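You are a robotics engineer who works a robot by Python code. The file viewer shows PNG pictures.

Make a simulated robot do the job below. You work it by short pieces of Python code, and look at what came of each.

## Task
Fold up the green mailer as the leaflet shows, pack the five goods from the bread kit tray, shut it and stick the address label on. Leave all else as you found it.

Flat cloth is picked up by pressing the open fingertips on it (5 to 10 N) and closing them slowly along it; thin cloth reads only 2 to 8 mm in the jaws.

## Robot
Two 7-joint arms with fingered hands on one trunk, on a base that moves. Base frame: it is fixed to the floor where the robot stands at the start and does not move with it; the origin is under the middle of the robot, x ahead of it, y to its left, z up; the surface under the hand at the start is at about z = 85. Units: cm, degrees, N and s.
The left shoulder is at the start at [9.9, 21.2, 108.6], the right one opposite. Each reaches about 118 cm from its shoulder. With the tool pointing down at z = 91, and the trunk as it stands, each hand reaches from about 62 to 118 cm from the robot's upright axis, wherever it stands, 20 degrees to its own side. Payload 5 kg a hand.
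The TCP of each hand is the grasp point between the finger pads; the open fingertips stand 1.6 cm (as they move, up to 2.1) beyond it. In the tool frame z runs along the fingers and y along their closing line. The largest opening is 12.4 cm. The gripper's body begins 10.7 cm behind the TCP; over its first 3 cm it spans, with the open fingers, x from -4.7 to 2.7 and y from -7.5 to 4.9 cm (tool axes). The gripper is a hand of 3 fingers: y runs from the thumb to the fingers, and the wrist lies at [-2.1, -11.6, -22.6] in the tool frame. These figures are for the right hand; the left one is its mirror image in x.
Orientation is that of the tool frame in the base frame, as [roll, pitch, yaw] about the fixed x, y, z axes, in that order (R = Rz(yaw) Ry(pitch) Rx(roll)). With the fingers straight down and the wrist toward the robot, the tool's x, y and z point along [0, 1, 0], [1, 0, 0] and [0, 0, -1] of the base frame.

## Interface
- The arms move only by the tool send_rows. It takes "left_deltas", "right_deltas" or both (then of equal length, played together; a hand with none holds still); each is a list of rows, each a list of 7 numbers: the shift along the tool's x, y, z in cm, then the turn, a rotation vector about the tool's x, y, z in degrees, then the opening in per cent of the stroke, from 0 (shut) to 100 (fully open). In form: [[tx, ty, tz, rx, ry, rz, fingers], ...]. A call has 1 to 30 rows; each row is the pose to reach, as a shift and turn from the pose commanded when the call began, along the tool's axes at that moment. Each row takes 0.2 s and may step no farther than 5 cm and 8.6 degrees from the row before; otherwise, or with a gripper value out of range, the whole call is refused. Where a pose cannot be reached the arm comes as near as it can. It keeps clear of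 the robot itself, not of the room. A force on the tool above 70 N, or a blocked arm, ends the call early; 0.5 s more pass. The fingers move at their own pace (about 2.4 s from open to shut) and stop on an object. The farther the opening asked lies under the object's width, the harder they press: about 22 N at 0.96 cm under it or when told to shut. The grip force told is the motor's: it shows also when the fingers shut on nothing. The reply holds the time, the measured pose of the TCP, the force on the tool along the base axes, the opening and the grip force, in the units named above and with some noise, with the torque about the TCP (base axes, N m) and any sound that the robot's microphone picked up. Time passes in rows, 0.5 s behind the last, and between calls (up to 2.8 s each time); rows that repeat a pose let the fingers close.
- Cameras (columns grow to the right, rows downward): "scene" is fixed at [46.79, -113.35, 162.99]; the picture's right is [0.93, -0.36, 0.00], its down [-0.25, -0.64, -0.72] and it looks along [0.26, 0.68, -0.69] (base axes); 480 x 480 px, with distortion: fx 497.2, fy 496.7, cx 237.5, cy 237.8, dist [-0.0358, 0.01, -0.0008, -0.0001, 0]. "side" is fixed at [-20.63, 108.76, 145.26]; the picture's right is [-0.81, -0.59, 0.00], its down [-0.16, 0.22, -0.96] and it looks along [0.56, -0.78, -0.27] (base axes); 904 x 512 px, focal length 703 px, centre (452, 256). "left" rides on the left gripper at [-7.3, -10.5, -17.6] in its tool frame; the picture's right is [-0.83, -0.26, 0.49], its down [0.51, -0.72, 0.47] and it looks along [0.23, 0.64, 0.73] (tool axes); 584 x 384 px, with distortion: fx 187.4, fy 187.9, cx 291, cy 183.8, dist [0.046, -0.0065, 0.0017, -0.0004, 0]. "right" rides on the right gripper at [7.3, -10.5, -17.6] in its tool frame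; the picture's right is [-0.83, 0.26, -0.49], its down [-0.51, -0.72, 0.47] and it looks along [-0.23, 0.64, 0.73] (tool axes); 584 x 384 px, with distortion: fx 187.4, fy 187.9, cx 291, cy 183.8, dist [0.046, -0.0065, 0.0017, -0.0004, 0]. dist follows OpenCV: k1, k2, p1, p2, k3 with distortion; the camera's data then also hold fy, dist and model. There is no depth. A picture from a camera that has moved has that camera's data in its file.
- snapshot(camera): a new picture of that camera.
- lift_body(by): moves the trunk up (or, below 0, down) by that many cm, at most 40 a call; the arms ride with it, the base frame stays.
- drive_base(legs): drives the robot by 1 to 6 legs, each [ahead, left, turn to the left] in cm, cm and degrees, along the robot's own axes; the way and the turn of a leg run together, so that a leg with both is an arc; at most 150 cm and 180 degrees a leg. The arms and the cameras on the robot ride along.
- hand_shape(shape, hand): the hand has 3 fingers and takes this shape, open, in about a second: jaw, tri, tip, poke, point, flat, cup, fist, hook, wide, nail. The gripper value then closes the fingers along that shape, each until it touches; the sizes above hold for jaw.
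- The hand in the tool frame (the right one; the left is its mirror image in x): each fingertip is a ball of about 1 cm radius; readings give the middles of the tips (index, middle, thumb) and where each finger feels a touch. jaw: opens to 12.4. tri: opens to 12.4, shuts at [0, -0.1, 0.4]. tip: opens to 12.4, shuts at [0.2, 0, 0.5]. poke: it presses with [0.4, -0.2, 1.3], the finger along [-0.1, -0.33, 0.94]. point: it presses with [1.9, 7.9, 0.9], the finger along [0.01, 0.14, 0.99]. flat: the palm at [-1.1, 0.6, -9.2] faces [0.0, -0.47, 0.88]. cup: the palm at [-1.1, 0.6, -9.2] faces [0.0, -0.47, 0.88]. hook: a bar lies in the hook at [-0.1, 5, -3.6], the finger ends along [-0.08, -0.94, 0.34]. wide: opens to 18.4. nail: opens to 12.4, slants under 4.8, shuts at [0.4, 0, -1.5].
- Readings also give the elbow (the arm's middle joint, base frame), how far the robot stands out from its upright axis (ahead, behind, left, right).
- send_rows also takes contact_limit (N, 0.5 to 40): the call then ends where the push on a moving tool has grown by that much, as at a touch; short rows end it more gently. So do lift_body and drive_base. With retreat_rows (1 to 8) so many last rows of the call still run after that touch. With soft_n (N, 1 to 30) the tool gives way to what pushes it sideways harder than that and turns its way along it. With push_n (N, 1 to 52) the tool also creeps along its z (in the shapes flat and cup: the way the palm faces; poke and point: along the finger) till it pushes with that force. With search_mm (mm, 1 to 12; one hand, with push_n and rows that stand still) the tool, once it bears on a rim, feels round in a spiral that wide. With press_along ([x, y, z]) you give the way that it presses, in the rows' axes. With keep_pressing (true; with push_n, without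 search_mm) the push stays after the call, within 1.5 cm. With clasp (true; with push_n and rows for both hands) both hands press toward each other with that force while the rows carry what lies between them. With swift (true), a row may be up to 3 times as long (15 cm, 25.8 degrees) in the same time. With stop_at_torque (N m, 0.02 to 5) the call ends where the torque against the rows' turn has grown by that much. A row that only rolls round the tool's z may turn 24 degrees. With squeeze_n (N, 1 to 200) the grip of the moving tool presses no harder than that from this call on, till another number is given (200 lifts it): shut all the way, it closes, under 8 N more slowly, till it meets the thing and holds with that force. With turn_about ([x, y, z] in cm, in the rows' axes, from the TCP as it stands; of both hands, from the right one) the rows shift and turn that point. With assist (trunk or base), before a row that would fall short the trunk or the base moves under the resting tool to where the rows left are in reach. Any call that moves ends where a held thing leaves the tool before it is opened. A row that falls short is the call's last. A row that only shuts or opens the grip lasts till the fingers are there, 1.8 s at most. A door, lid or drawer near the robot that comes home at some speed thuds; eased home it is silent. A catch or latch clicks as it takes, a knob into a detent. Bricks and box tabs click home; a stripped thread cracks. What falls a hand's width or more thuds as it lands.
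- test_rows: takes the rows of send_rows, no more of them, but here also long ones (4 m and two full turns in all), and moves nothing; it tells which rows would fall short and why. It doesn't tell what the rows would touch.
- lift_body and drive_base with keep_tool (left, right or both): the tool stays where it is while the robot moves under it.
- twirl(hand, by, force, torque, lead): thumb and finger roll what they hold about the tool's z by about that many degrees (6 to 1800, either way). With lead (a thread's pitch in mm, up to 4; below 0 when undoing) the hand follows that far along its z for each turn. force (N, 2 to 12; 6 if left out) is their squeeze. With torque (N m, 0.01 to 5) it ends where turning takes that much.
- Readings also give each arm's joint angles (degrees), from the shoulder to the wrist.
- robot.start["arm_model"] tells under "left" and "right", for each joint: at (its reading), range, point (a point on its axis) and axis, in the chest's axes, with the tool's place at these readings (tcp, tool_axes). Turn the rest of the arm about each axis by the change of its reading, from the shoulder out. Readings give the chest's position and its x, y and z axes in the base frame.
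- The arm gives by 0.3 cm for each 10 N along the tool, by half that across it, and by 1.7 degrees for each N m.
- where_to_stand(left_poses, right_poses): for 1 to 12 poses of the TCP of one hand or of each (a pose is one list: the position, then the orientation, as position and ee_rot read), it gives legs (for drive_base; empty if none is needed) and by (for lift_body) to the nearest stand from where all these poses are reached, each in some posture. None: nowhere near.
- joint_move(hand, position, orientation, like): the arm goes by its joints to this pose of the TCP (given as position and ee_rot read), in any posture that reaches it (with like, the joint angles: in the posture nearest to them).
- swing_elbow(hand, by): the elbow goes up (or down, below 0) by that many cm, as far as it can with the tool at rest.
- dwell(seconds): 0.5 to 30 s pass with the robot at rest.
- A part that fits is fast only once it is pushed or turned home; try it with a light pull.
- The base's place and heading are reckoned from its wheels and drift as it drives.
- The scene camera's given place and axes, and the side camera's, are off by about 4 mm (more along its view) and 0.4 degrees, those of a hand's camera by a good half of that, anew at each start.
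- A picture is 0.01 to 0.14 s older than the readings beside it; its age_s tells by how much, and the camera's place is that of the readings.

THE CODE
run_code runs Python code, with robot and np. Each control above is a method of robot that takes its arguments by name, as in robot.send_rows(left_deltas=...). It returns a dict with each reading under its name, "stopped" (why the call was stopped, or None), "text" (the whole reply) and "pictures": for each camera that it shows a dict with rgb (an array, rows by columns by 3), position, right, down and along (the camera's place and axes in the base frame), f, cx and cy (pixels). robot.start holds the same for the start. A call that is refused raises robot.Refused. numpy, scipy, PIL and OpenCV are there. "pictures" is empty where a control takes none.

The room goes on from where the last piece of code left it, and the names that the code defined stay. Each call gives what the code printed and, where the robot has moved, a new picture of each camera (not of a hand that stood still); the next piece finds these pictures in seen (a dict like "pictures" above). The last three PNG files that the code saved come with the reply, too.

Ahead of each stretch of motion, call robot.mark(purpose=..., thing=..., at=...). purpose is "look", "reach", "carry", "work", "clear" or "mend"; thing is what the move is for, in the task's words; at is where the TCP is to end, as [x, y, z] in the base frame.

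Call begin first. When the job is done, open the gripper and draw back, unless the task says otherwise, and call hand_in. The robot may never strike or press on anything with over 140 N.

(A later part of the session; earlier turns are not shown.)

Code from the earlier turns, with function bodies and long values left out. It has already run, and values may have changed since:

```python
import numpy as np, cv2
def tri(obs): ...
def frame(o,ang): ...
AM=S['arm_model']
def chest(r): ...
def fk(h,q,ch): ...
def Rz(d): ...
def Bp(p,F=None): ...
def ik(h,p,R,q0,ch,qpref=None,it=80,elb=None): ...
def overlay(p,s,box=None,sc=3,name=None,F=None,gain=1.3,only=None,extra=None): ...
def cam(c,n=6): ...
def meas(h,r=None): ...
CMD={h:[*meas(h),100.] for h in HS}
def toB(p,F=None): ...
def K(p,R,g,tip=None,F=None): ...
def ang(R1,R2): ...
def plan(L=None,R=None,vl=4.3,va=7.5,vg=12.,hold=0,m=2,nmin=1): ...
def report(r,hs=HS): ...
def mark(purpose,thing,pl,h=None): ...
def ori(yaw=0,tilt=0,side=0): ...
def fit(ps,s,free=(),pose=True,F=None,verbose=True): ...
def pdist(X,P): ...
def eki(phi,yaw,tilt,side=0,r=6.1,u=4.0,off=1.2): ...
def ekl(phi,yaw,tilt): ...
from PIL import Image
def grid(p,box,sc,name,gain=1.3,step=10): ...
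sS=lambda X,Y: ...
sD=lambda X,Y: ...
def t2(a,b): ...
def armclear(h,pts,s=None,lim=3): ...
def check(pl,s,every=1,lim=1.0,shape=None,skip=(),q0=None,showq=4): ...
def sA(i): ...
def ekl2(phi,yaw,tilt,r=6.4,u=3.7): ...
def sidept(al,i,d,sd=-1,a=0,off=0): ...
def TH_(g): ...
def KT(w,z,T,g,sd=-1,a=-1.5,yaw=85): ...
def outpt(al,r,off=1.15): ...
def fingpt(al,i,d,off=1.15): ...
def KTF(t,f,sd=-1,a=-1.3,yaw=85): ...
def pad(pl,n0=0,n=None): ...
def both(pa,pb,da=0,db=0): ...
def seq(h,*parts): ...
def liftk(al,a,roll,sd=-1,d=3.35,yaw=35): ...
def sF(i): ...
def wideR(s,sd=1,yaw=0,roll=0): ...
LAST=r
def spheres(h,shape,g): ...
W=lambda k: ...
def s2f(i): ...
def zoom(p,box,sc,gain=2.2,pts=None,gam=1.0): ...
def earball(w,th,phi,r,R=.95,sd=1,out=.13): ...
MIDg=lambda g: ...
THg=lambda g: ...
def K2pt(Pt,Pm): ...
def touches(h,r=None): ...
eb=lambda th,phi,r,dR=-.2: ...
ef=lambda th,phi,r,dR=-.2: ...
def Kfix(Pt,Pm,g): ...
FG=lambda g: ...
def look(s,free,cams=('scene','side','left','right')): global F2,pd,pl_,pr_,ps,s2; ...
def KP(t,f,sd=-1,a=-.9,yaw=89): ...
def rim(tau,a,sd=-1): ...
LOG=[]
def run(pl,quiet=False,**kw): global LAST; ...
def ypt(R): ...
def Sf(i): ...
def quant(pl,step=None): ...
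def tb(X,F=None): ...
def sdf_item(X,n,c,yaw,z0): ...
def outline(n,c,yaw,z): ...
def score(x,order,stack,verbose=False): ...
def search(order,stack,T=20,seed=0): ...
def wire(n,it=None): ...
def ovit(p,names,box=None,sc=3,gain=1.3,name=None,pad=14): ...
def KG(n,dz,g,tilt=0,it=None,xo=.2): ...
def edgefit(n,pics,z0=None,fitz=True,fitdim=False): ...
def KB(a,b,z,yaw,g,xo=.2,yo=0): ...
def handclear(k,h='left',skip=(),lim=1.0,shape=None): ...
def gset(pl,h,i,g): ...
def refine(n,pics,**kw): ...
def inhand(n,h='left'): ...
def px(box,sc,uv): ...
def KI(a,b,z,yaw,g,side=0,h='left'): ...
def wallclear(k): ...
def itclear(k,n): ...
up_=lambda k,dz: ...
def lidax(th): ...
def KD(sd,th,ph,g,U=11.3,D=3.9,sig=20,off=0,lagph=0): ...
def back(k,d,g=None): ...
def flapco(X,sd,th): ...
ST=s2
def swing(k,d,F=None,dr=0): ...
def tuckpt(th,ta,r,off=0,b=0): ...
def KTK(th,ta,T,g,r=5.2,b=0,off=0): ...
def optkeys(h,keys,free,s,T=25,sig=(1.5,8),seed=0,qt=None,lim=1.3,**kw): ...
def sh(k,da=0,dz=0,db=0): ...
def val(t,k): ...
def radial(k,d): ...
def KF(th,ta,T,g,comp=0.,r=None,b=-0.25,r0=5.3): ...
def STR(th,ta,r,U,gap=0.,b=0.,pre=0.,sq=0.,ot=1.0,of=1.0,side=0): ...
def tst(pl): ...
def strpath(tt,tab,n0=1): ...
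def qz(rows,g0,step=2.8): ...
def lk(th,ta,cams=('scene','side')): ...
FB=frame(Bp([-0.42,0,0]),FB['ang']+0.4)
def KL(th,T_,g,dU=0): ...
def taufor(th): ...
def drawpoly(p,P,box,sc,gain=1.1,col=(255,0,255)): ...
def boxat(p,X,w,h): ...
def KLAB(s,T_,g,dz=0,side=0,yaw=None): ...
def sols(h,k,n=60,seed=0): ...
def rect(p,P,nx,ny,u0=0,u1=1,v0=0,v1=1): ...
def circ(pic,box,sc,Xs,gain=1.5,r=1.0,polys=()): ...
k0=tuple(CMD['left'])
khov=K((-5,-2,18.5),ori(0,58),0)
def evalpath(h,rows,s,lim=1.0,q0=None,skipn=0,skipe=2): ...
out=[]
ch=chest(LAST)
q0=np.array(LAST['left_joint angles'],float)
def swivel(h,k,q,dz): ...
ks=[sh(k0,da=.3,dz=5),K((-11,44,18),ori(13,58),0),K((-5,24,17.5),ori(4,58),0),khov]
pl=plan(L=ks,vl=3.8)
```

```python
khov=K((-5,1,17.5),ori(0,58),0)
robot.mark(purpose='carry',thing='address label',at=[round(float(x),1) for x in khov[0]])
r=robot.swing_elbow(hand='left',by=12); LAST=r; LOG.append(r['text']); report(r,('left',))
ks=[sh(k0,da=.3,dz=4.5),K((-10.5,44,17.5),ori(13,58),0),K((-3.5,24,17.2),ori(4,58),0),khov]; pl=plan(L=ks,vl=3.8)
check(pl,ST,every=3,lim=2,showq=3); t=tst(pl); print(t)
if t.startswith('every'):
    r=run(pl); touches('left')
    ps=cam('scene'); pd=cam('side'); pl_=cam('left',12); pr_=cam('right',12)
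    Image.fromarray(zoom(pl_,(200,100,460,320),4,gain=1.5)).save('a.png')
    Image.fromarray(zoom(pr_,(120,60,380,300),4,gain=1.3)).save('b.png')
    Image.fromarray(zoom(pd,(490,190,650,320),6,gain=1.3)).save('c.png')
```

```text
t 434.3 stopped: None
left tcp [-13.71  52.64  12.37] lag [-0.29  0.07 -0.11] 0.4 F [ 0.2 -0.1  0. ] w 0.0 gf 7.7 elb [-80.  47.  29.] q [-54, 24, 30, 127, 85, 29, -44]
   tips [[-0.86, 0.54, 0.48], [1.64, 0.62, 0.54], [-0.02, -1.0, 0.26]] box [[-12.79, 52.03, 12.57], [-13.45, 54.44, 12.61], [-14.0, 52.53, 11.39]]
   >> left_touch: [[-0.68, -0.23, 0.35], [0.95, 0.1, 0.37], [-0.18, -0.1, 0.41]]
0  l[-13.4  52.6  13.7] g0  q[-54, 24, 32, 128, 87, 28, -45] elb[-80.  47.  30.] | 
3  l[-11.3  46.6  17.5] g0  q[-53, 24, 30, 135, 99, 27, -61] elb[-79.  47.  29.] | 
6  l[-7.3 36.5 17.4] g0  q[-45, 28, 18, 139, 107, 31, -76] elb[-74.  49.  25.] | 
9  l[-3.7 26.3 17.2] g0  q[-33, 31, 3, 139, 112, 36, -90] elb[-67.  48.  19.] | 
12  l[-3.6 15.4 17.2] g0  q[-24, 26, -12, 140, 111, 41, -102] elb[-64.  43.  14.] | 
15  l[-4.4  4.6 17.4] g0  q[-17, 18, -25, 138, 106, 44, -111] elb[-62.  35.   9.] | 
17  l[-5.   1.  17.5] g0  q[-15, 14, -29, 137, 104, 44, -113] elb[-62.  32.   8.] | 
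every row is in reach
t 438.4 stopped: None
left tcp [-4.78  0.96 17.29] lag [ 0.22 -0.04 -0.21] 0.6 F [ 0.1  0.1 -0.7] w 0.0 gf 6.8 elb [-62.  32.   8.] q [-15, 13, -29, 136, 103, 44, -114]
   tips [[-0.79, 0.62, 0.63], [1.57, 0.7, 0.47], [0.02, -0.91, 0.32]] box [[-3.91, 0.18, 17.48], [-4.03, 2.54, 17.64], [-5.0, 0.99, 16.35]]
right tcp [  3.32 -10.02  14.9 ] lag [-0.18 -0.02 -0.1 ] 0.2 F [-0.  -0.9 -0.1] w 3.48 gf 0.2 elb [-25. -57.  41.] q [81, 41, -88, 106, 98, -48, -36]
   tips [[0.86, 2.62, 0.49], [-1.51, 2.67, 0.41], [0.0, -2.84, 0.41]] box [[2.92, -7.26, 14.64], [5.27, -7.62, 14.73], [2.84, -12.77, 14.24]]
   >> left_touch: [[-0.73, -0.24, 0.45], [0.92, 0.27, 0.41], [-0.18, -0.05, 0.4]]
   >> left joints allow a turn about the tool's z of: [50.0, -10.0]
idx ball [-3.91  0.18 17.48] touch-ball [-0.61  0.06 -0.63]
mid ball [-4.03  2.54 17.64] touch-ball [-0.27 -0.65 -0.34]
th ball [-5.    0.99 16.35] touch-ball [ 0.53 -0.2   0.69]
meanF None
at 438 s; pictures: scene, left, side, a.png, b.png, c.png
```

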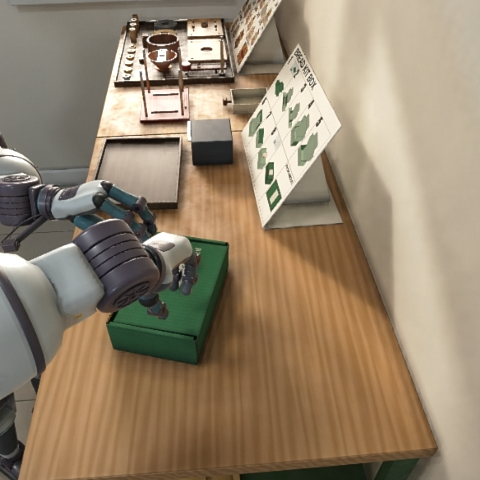

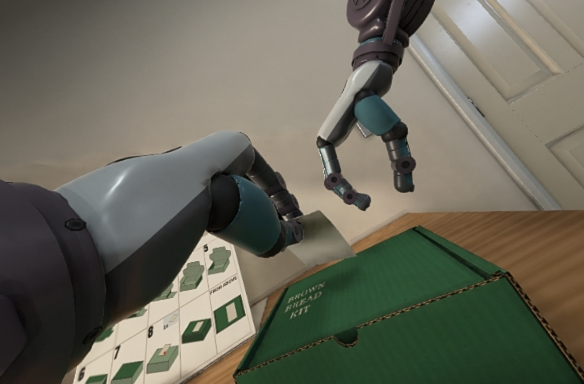

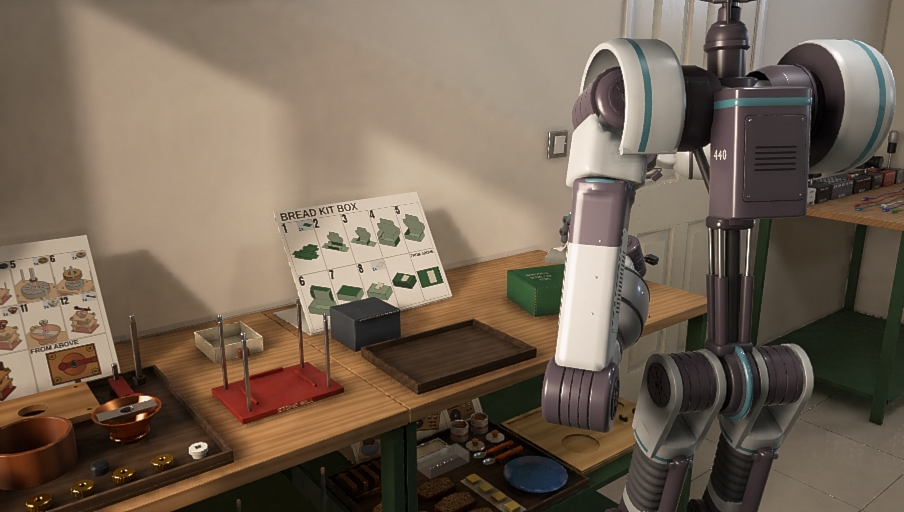

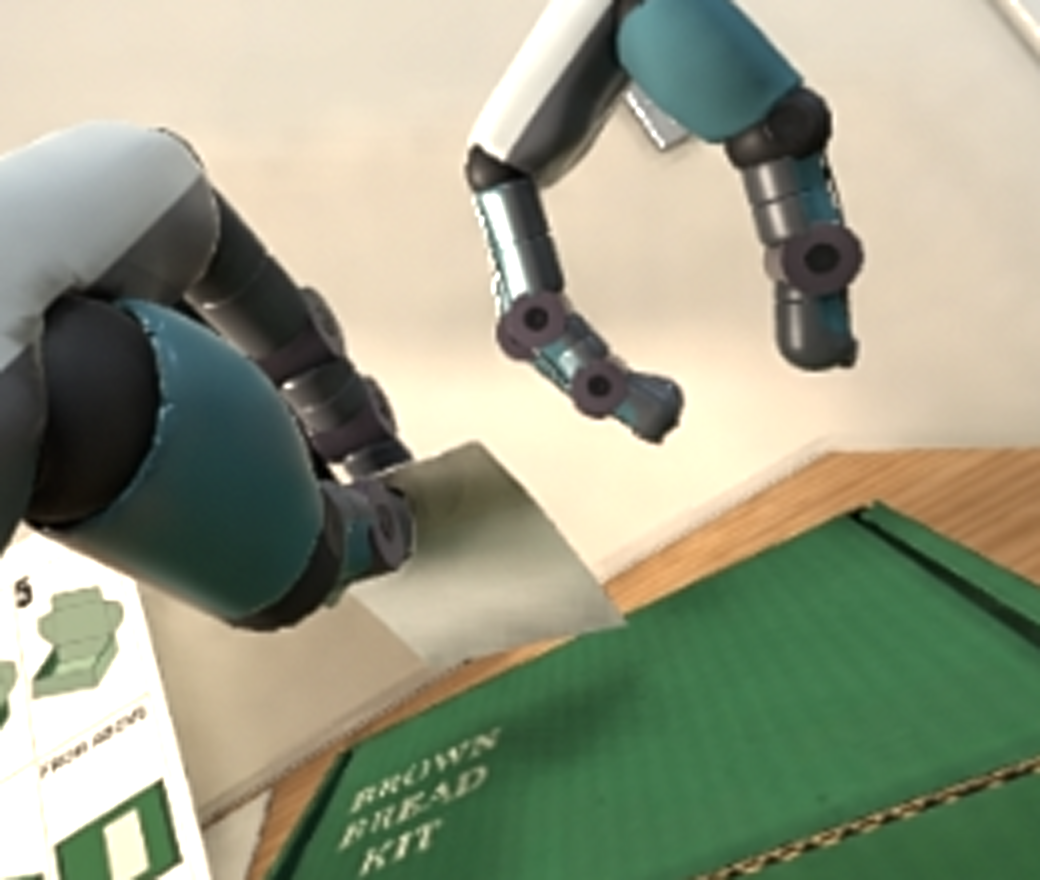

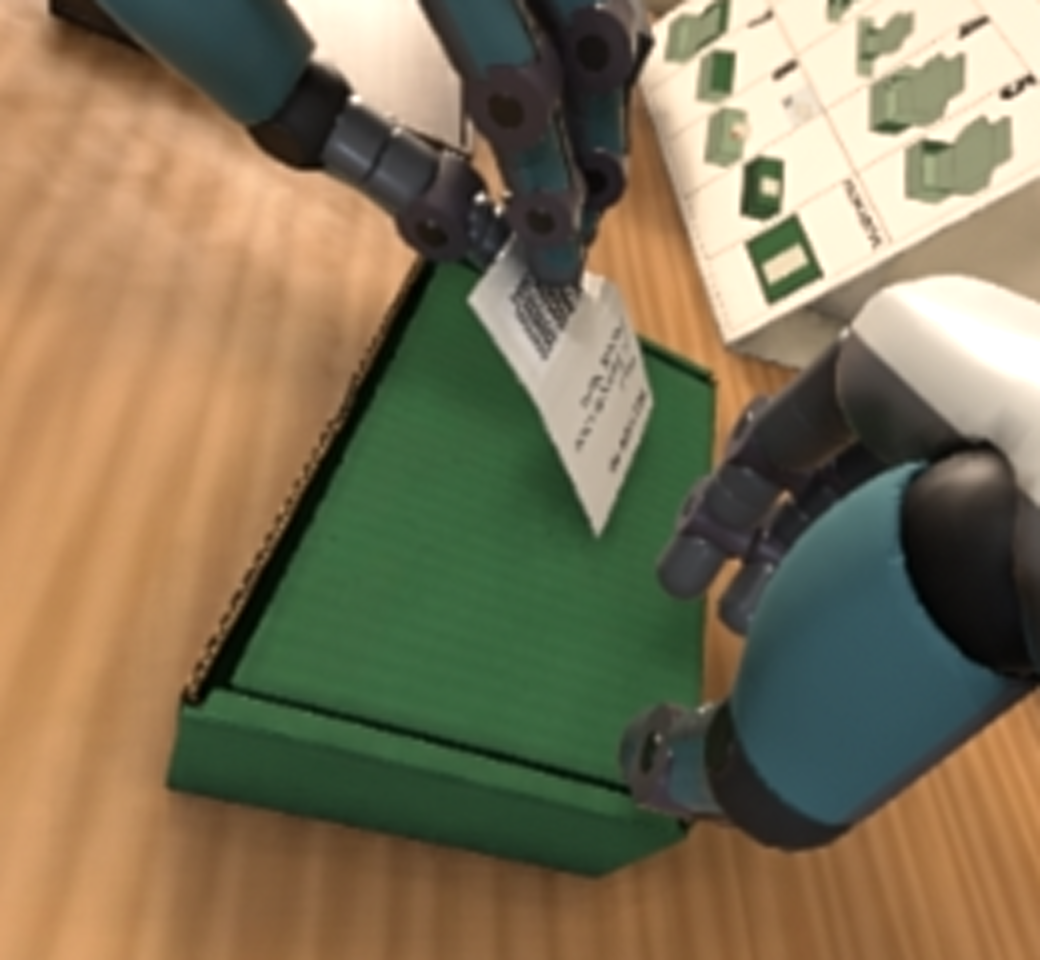

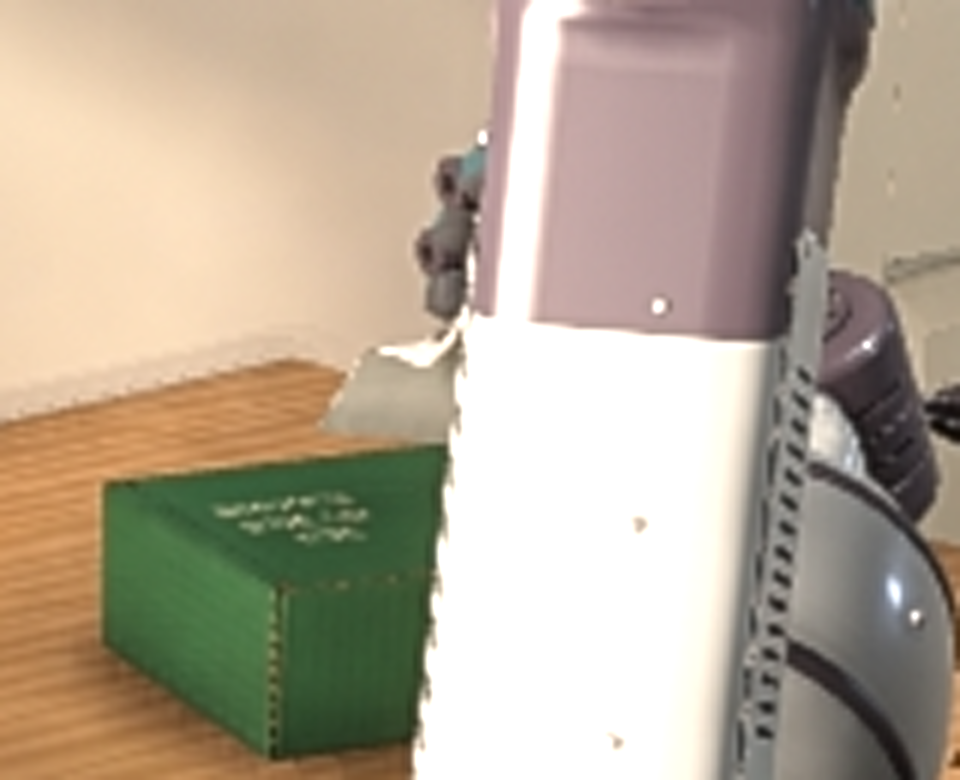

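```python
bL=(200,100,460,320); bR=(120,60,380,300); bD=(490,190,650,320)
cNR=tri([(pl_,px(bL,4,(478,441))),(pr_,px(bR,4,(468,300)))]); cFR=tri([(pl_,px(bL,4,(627,625))),(pr_,px(bR,4,(599,537)))]); cFL=tri([(pl_,px(bL,4,(430,665))),(pr_,px(bR,4,(654,398)))])
cFL2=tri([(pl_,px(bL,4,(430,665))),(pr_,px(bR,4,(654,398))),(pd,px(bD,6,(319,430)))])
for n,c in (('NR',cNR),('FR',cFR),('FL',cFL),('FL2',cFL2)): print(n,toB(c[0]).round(2),c[1])
print(np.linalg.norm(cFR[0]-cFL[0]),np.linalg.norm(cFR[0]-cNR[0]))
# box corners seen by both
for n,u,v in (('lid back right',(862,512),None),('back left top',(345,748),(716,378))):
    if v: c=tri([(pl_,px(bL,4,u)),(pr_,px(bR,4,v))]); print(n,toB(c[0]).round(2),c[1])
for p in (pl_,pr_): fit([p],ST)
Fh,_=fit([pl_,pr_],ST)
overlay(pl_,ST,(200,150,584,384),3,'a.png',only=('lid','f','b','tl','tr','sr')); overlay(pr_,ST,(120,80,360,300),4,'b.png',only=('lid','f','b','tl','tr','sr'))
```

```text
NR [-5.84 -2.92 17.03] [array([1.4, 0.5]), array([ 0.4, -1.2])]
FR [ 2.12 -2.68  9.03] [array([0.8, 0.2]), array([ 0.3, -0.6])]
FL [ 2.98  4.7  10.4 ] [array([0.5, 0.2]), array([ 0.2, -0.4])]
FL2 [ 2.83  4.56 10.45] [array([ 0.9, -0.1]), array([-0.5, -0.3]), array([-0.5, -0.2])]
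7.556801269754474 11.293777073891466
back left top [ 7.73 12.08  7.58] [array([0.5, 0.3]), array([ 0.2, -0.4])]
shift [ 0.25 -0.12] turn 0.39 {} cost 649
shift [-0.13 -0.  ] turn 0.29 {} cost 28
shift [-0.06 -0.04] turn 0.76 {} cost 738
at 438 s; pictures: a.png, b.png
```

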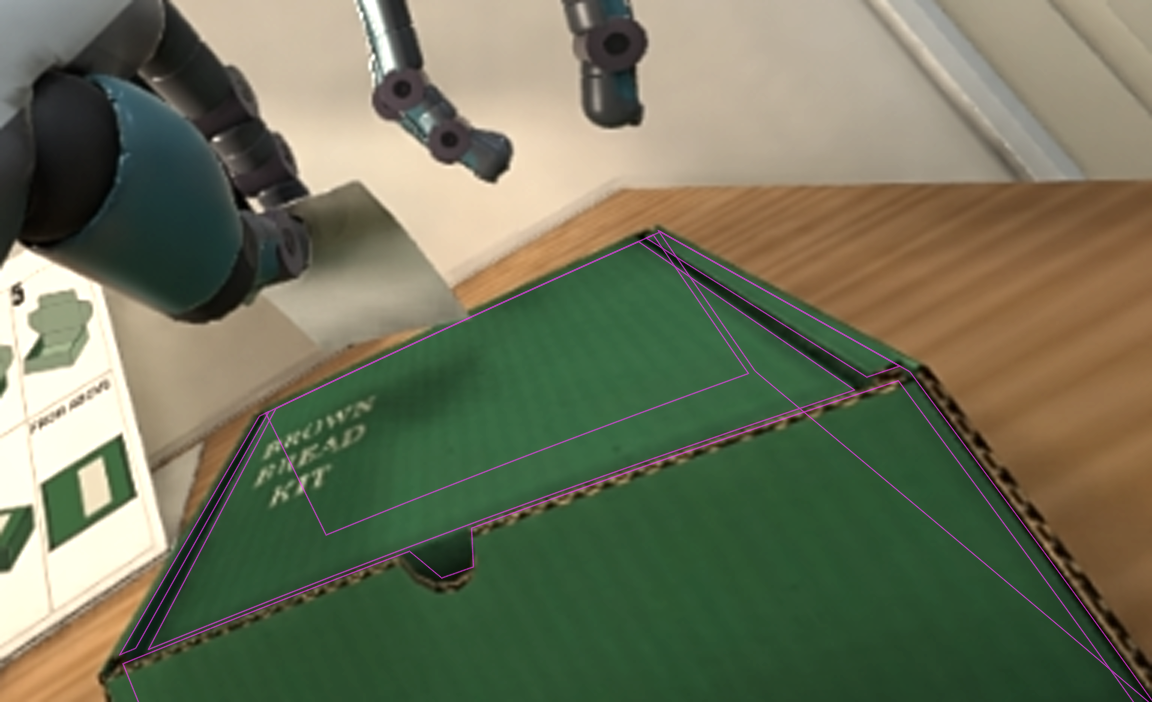

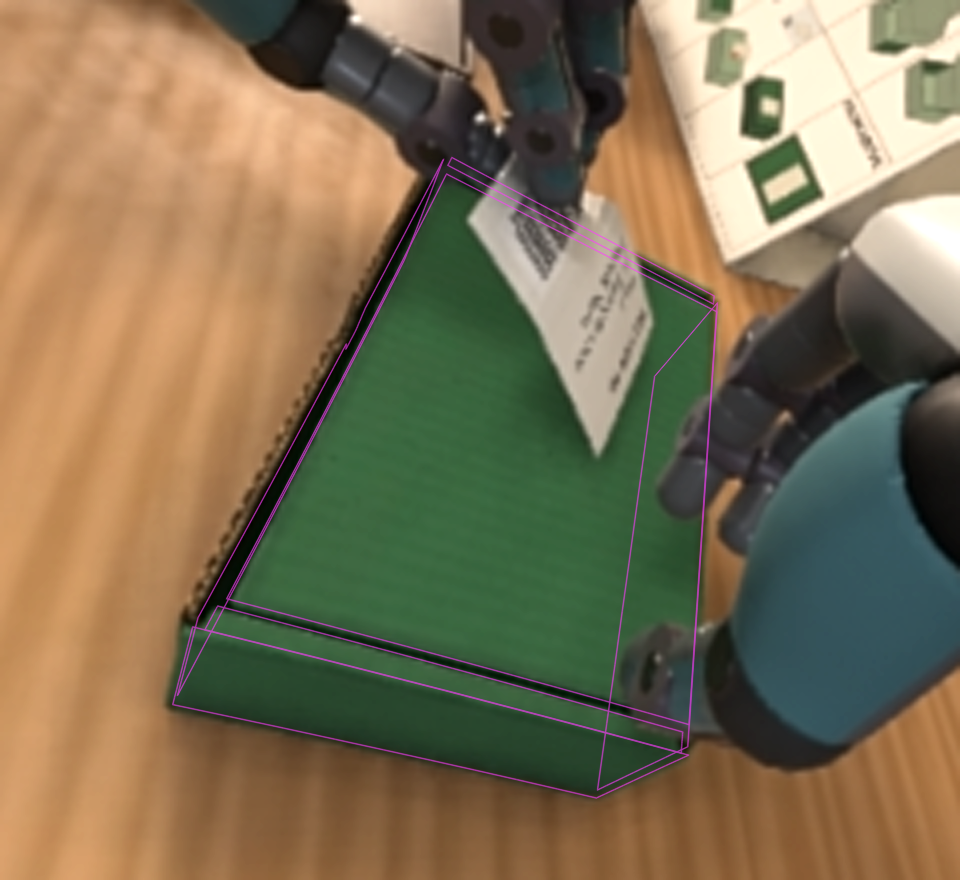

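```python
FB=frame(Bp([-0.05,0,0]),FB['ang']+0.35)
pm,Rm=meas('left'); LT_={n:Rm.T@(c[0]-pm) for n,c in (('NR',cNR),('FR',cFR),('FL',cFL))}; LT_['FM']=(LT_['FR']+LT_['FL'])/2
print({k:v.round(2) for k,v in LT_.items()})
def labpose(T_,roll,yaw,P):
    R=ori(yaw,T_)@Rz(roll); return K(P,R,0,tip=LT_['FM'])
for T_,roll,yaw in ((58,0,0),(68,0,0),(68,-6,0),(68,-10,0),(68,-10,2),(68,-6,-1)):
    k=labpose(T_,roll,yaw,(5.7,-2,8.6)); c={n:toB(k[0]+k[1]@v).round(2) for n,v in LT_.items()}; d=c['FR']-c['NR']
    print(T_,roll,yaw,toB(k[0]).round(2),c,'axis yaw',np.degrees(np.arctan2(d[1],d[0])).round(1),tst({'left':plan(L=[k])['left']}))
```

```text
{'NR': array([-3.87, -0.78, -0.8 ]), 'FR': array([-3.76, -3.35, 10.19]), 'FL': array([ 3.62, -1.72, 10.27]), 'FM': array([-0.07, -2.54, 10.23])}
58 0 0 [-1.64 -1.93 16.17] {'NR': array([-2.73, -5.8 , 15.94]), 'FR': array([ 5.24, -5.69,  7.93]), 'FL': array([6.16, 1.69, 9.27]), 'FM': array([ 5.7, -2. ,  8.6])} axis yaw 0.8 every row is in reach
68 0 0 [-2.84 -1.93 14.78] {'NR': array([-3.88, -5.8 , 14.36]), 'FR': array([ 5.36, -5.69,  7.86]), 'FL': array([6.04, 1.69, 9.34]), 'FM': array([ 5.7, -2. ,  8.6])} axis yaw 0.7 every row is in reach
68 -6 0 [-2.85 -1.67 14.77] {'NR': array([-3.73, -5.6 , 14.72]), 'FR': array([ 5.51, -5.75,  8.22]), 'FL': array([5.89, 1.75, 8.98]), 'FM': array([ 5.7, -2. ,  8.6])} axis yaw -0.9 every row is in reach
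68 -10 0 [-2.86 -1.49 14.74] {'NR': array([-3.64, -5.44, 14.95]), 'FR': array([ 5.6 , -5.77,  8.47]), 'FL': array([5.8 , 1.77, 8.73]), 'FM': array([ 5.7, -2. ,  8.6])} axis yaw -2.0 every row is in reach
68 -10 2 [-2.87 -1.79 14.74] {'NR': array([-3.51, -5.77, 14.95]), 'FR': array([ 5.74, -5.78,  8.47]), 'FL': array([5.66, 1.78, 8.73]), 'FM': array([ 5.7, -2. ,  8.6])} axis yaw -0.1 every row is in reach
68 -6 -1 [-2.84 -1.52 14.77] {'NR': array([-3.79, -5.44, 14.72]), 'FR': array([ 5.44, -5.75,  8.22]), 'FL': array([5.96, 1.75, 8.98]), 'FM': array([ 5.7, -2. ,  8.6])} axis yaw -1.9 every row is in reach
at 438 s; pictures: scene, side
```

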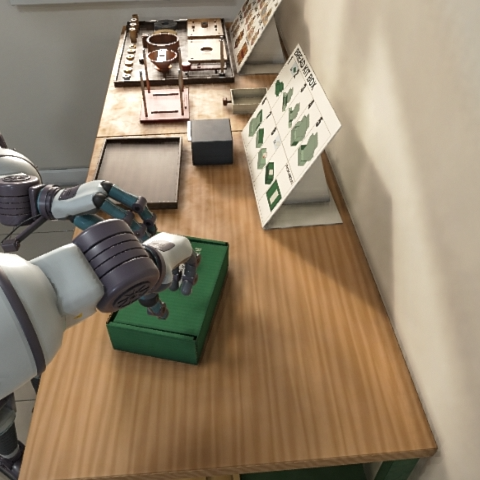

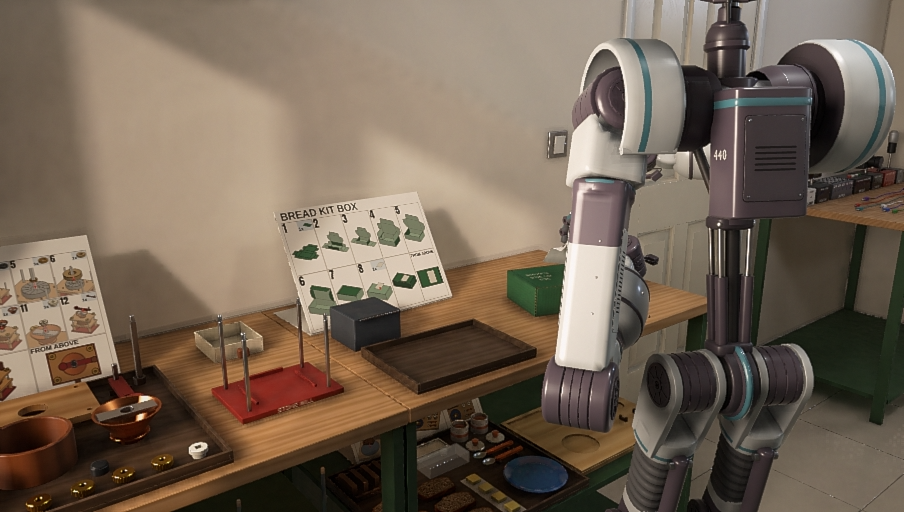

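```python
kA=labpose(68,-10,2,(5.6,-2,8.6)); pl=plan(L=[kA],vl=1.5,va=3.5)
check(pl,ST,every=2,lim=2.5,showq=2)
mark('carry','address label',pl); r=run(pl)
pl_=cam('left',12); pr_=cam('right',12); ps=cam('scene')
pm,Rm=meas('left'); TGT=np.array([Bp(x) for x in [(-5.55,-5.8,7.45),(5.75,-5.8,7.45),(5.75,1.8,7.45),(-5.55,1.8,7.45)]])
pred=np.array([pm+Rm@LT_[n] for n in ('NR','FR','FL')]); print([toB(x).round(2) for x in pred])
bL=np.array([260,170,420,300]); bR=np.array([190,100,340,260])
Image.fromarray(drawpoly(pl_,[TGT,pred],bL,7,gain=1.6)).save('a.png'); Image.fromarray(drawpoly(pr_,[TGT,pred],bR,7,gain=1.3)).save('b.png')
```

```text
0  l[-4.8  0.8 17.3] g0  q[-15, 13, -29, 136, 102, 44, -111] elb[-62.  32.   8.] | 
2  l[-4.2 -0.1 16.4] g0  q[-15, 11, -29, 132, 92, 44, -101] elb[-62.  30.   8.] | 
4  l[-3.4 -1.2 15.3] g0  q[-13, 9, -31, 126, 82, 48, -89] elb[-61.  28.   7.] | 
6  l[-3.  -1.8 14.7] g0  q[-12, 9, -32, 124, 78, 50, -84] elb[-60.  28.   7.] | 
t 440.3 stopped: None
left tcp [-3.04 -1.78 14.6 ] lag [-0.07  0.01 -0.14] 0.3 F [ 0.7 -1.  -0.2] w 0.0 gf 7.2 elb [-58.  30.   6.] q [-9, 12, -35, 124, 81, 55, -86]
   tips [[-0.79, 0.62, 0.63], [1.57, 0.7, 0.47], [0.02, -0.91, 0.32]] box [[-2.15, -2.42, 15.05], [-2.5, -0.1, 14.81], [-3.08, -1.92, 13.65]]
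right tcp [  3.42 -10.05  15.07] lag [-0.07 -0.03  0.07] 0.4 F [0.  0.1 0.2] w 3.48 gf 0.1 elb [-26. -57.  41.] q [82, 41, -88, 106, 98, -48, -36]
   tips [[0.86, 2.62, 0.49], [-1.51, 2.67, 0.41], [0.0, -2.84, 0.41]] box [[3.05, -7.29, 14.81], [5.39, -7.67, 14.91], [2.92, -12.8, 14.4]]
   >> left_touch: [[-0.65, -0.22, 0.42], [0.98, 0.22, 0.4], [-0.22, -0.06, 0.34]]
   >> left joints allow a turn about the tool's z of: [90.0, -20.0]
[array([-3.67, -5.76, 14.8 ]), array([ 5.54, -5.74,  8.27]), array([5.46, 1.81, 8.56])]
at 440 s; pictures: scene, left, side, a.png, b.png
```

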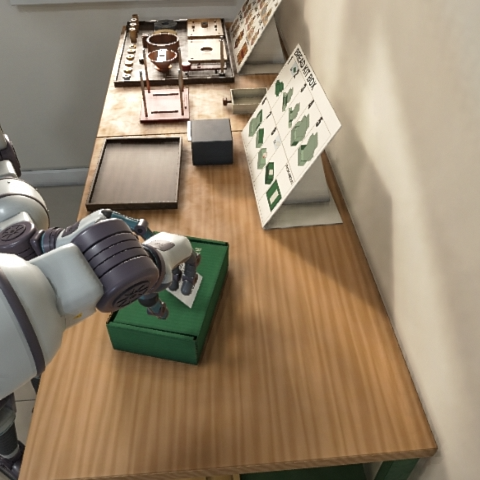

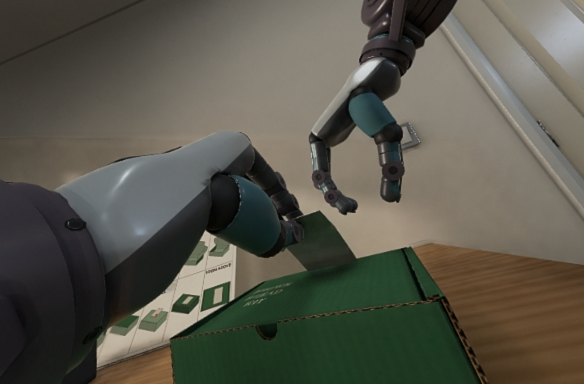

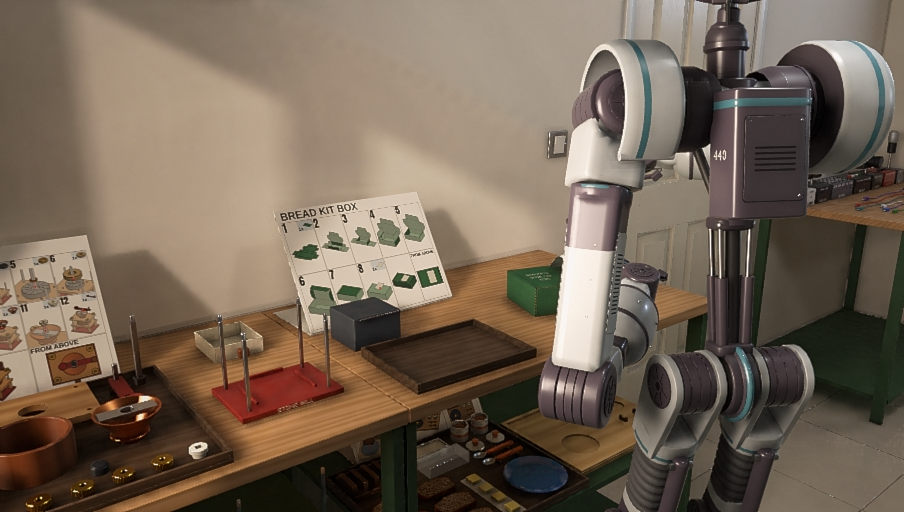

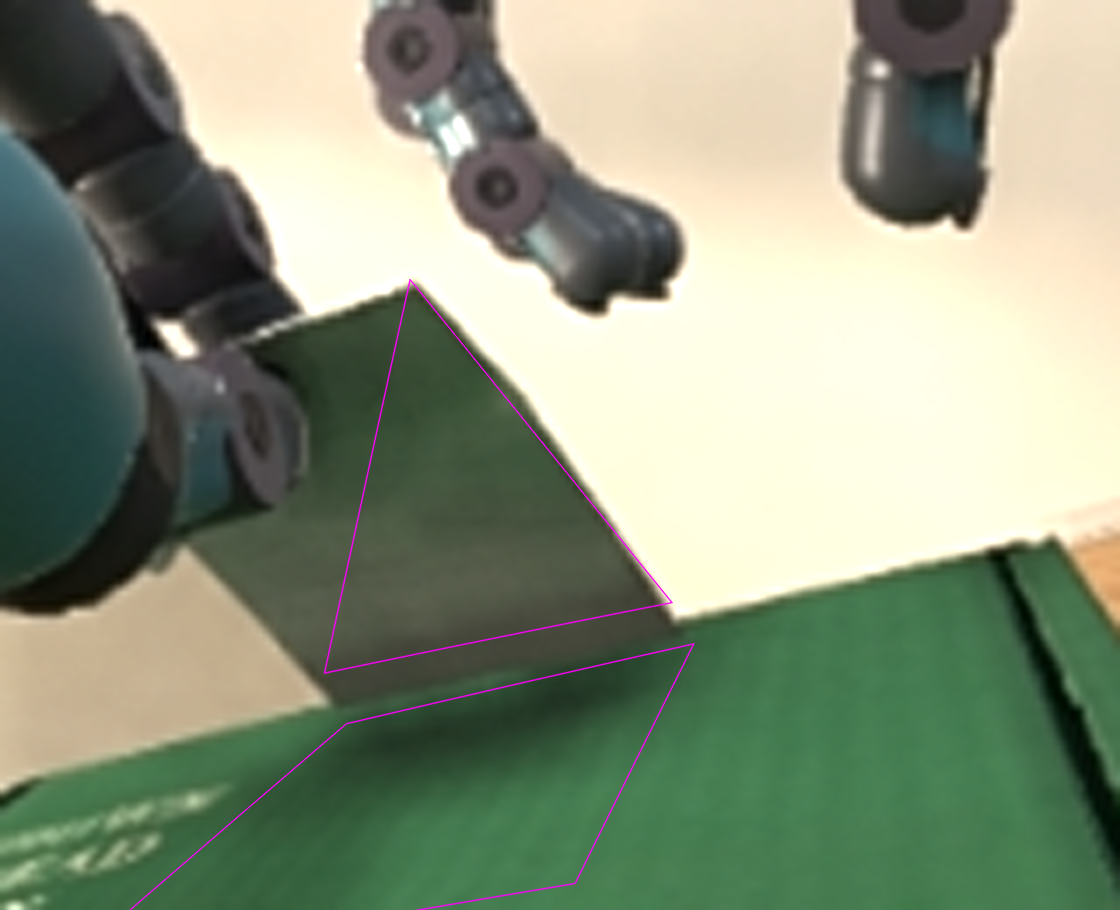

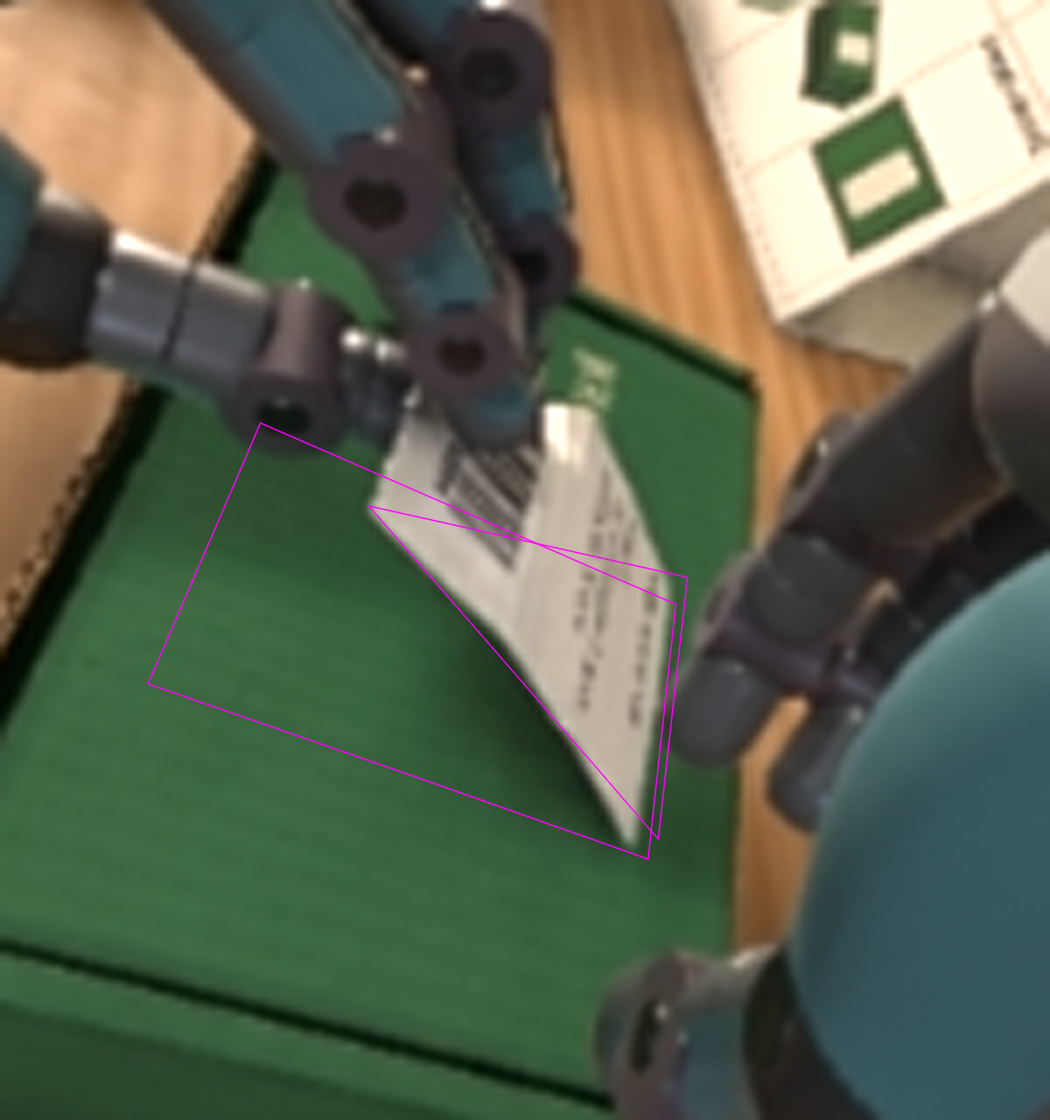

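```python
cFR=tri([(pl_,px(bL,7,(682,628))),(pr_,px(bR,7,(633,848)))]); cFL=tri([(pl_,px(bL,7,(336,712))),(pr_,px(bR,7,(671,580)))]); cNR=tri([(pl_,px(bL,7,(413,283))),(pr_,px(bR,7,(368,508)))])
for n,c in (('NR',cNR),('FR',cFR),('FL',cFL)): print(n,toB(c[0]).round(2),c[1])
PIN=np.array([-.4,-.15,.42]); pin=toB(pm+Rm@PIN); fm=toB((cFR[0]+cFL[0])/2); print('pinch',pin.round(2),'far',fm.round(2),np.linalg.norm((pin-fm)[[0,2]]))
for T_,z in ((60,9.7),(57,9.7),(55,9.7)):
    k=K((-3.9,pin[1],z),ori(2,T_)@Rz(-10),0,tip=PIN); nn,X,rr=spheres('left','wide',0); Xb=(k[0]+X@k[1].T-FB['o'])@FB['R']; d=pdist(Xb,np.array([[-8,-12,7.45],[8,-12,7.45],[8,12,7.45],[-8,12,7.45]]))-rr
    print(T_,toB(k[0]).round(2),[(nn[i],Xb[i].round(1).tolist(),rr[i],round(d[i],2)) for i in np.argsort(d)[:4]]); check({'left':[k]},ST,lim=.5)
```

```text
NR [-3.65 -5.77 14.74] [array([-0.1, -0.1]), array([-0. ,  0.1])]
FR [ 5.17 -5.86  7.84] [array([0.3, 0.1]), array([ 0.1, -0.3])]
FL [5.33 1.89 7.88] [array([-1.1, -0.5]), array([-0.1,  0.9])]
pinch [-2.66 -2.19 14.37] far [ 5.25 -1.98  7.86] 10.241488518844049
60 [-4.24 -1.78  9.98] [('thtip', [-4.5, -2.0, 9.0], np.float64(1.0), np.float64(0.52)), ('th1', [-5.3, -2.0, 9.4], np.float64(1.0659999999999998), np.float64(0.86)), ('th1', [-6.2, -2.0, 9.8], np.float64(1.134), np.float64(1.21)), ('th2', [-8.6, -2.3, 10.2], np.float64(1.299), np.float64(1.47))]
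0  l[-4.2 -1.8 10. ] g0  q[-12, 11, -34, 123, 86, 54, -89] elb[-60.  29.   7.] | 
57 [-4.22 -1.78  9.99] [('thtip', [-4.5, -2.0, 9.0], np.float64(1.0), np.float64(0.56)), ('th1', [-5.3, -2.0, 9.5], np.float64(1.0659999999999998), np.float64(0.94)), ('th1', [-6.1, -2.0, 9.9], np.float64(1.134), np.float64(1.33)), ('th2', [-8.5, -2.3, 10.4], np.float64(1.299), np.float64(1.71))]
0  l[-4.2 -1.8 10. ] g0  q[-12, 9, -33, 125, 91, 53, -94] elb[-61.  28.   7.] | 
55 [-4.21 -1.78 10.01] [('thtip', [-4.5, -2.0, 9.0], np.float64(1.0), np.float64(0.58)), ('th1', [-5.3, -2.0, 9.5], np.float64(1.0659999999999998), np.float64(0.99)), ('th1', [-6.1, -2.0, 10.0], np.float64(1.134), np.float64(1.41)), ('th1', [-6.9, -2.1, 10.5], np.float64(1.2), np.float64(1.82))]
0  l[-4.2 -1.8 10. ] g0  q[-13, 8, -32, 126, 94, 52, -97] elb[-61.  28.   7.] |
at 440 s; pictures: none, as the robot has not moved
```

```python
lagL=toB(pm)-toB(CMD['left'][0]); print(lagL.round(2))
def KP(a,z,T_,g=0,roll=-10,b=-2.2): return K(np.array([a,b,z])-lagL*[1,0,.5],ori(2,T_)@Rz(roll),g,tip=PIN)
plL=plan(L=[KP(-2.25,14.25,68),KP(-2.4,13.7,67.5),KP(-3.15,12.45,65),KP(-3.75,11.0,62),KP(-4.0,9.8,60)],vl=.75,va=3,m=1)
def KR(a,z,g=28,yaw=88,b=-2.0): return K((a,b,z),ori(yaw,0),g,tip=(0,-.1,.45))
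n=len(plL['left']); plR=plan(R=[K((3.6,-8,14.2),ori(83,3),28),KR(3.4,11.0)],nmin=n-3)
print(n,len(plR['right']))
pl={'left':plL['left'],'right':[tuple(CMD['right'])]*(n-len(plR['right']))+plR['right']}
check(pl,ST,every=2,lim=2.0,showq=20)
mark('carry','address label: lay it on the lid',pl,'left'); r=run(pl)
def lklab():
    global pl_,pr_,ps,pd
    pl_=cam('left',12); pr_=cam('right',12); ps=cam('scene'); pd=cam('side'); c=TGT.mean(0)
    Image.fromarray(drawpoly(pl_,[TGT],boxat(pl_,c,200,140),5,gain=1.6)).save('a.png'); Image.fromarray(drawpoly(pr_,[TGT],boxat(pr_,c,170,170),6,gain=1.3)).save('b.png')
    Image.fromarray(drawpoly(ps,[TGT],boxat(ps,c,130,130),7,gain=1.1)).save('c.png')
lklab()
```

```text
[-0.07  0.01 -0.14]
9 6
0  l[-2.7 -1.8 14.7] g0  q[-9, 12, -35, 123, 81, 55, -85] elb[-57.  30.   6.] r[  3.5 -10.   15. ] g28  q[82, 41, -88, 106, 98, -48, -36] elb[-26. -57.  41.] | 
2  l[-3.  -1.8 13.5] g0  r[  3.5 -10.   15. ] g28  | 
4  l[-3.6 -1.8 12.3] g0  r[ 3.6 -8.1 14.2] g28  | 
6  l[-4.1 -1.8 11.1] g0  r[ 3.5 -3.9 12.4] g28  | l.thtip/lid:1.7
8  l[-4.3 -1.8 10.1] g0  q[-12, 11, -34, 123, 87, 54, -89] elb[-60.  29.   7.] r[ 3.4 -1.9 11.5] g28  q[82, 30, -91, 101, 95, -52, -36] elb[-19. -50.  40.] | l.th2/f:1.6 l.thtip/lid:0.8 l.th1/tuck:1.8
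t 442.5 stopped: None
left tcp [-4.18 -1.7  10.08] lag [ 0.09  0.1  -0.07] 0.2 F [-1.  -0.7  1.4] w 0.0 gf 7.0 elb [-59.  30.   6.] q [-11, 12, -35, 123, 87, 56, -89]
   tips [[-0.79, 0.62, 0.63], [1.62, 0.78, 0.51], [-0.09, -0.82, 0.33]] box [[-3.24, -2.33, 10.41], [-3.56, 0.06, 10.25], [-4.28, -1.93, 9.23]]
right tcp [ 3.34 -1.92 11.45] lag [-0.06 -0.02  0.  ] 0.2 F [-0.2 -0.2  0.1] w 3.48 gf 0.1 elb [-20. -50.  40.] q [82, 30, -91, 101, 95, -52, -35]
   tips [[0.86, 2.62, 0.49], [-1.51, 2.67, 0.41], [0.0, -2.84, 0.41]] box [[2.58, 0.73, 10.95], [4.95, 0.69, 11.04], [3.24, -4.76, 11.04]]
   >> left_touch: [[-0.58, -0.22, 0.52], [1.34, 0.09, 0.48], [-0.12, -0.09, 0.29]]
   >> left joints allow a turn about the tool's z of: [100.0, -10.0]
   >> right joints allow a turn about the tool's z of: [180.0, -150.0]
at 442 s; pictures: scene, right, left, side, a.png, b.png, c.png
```

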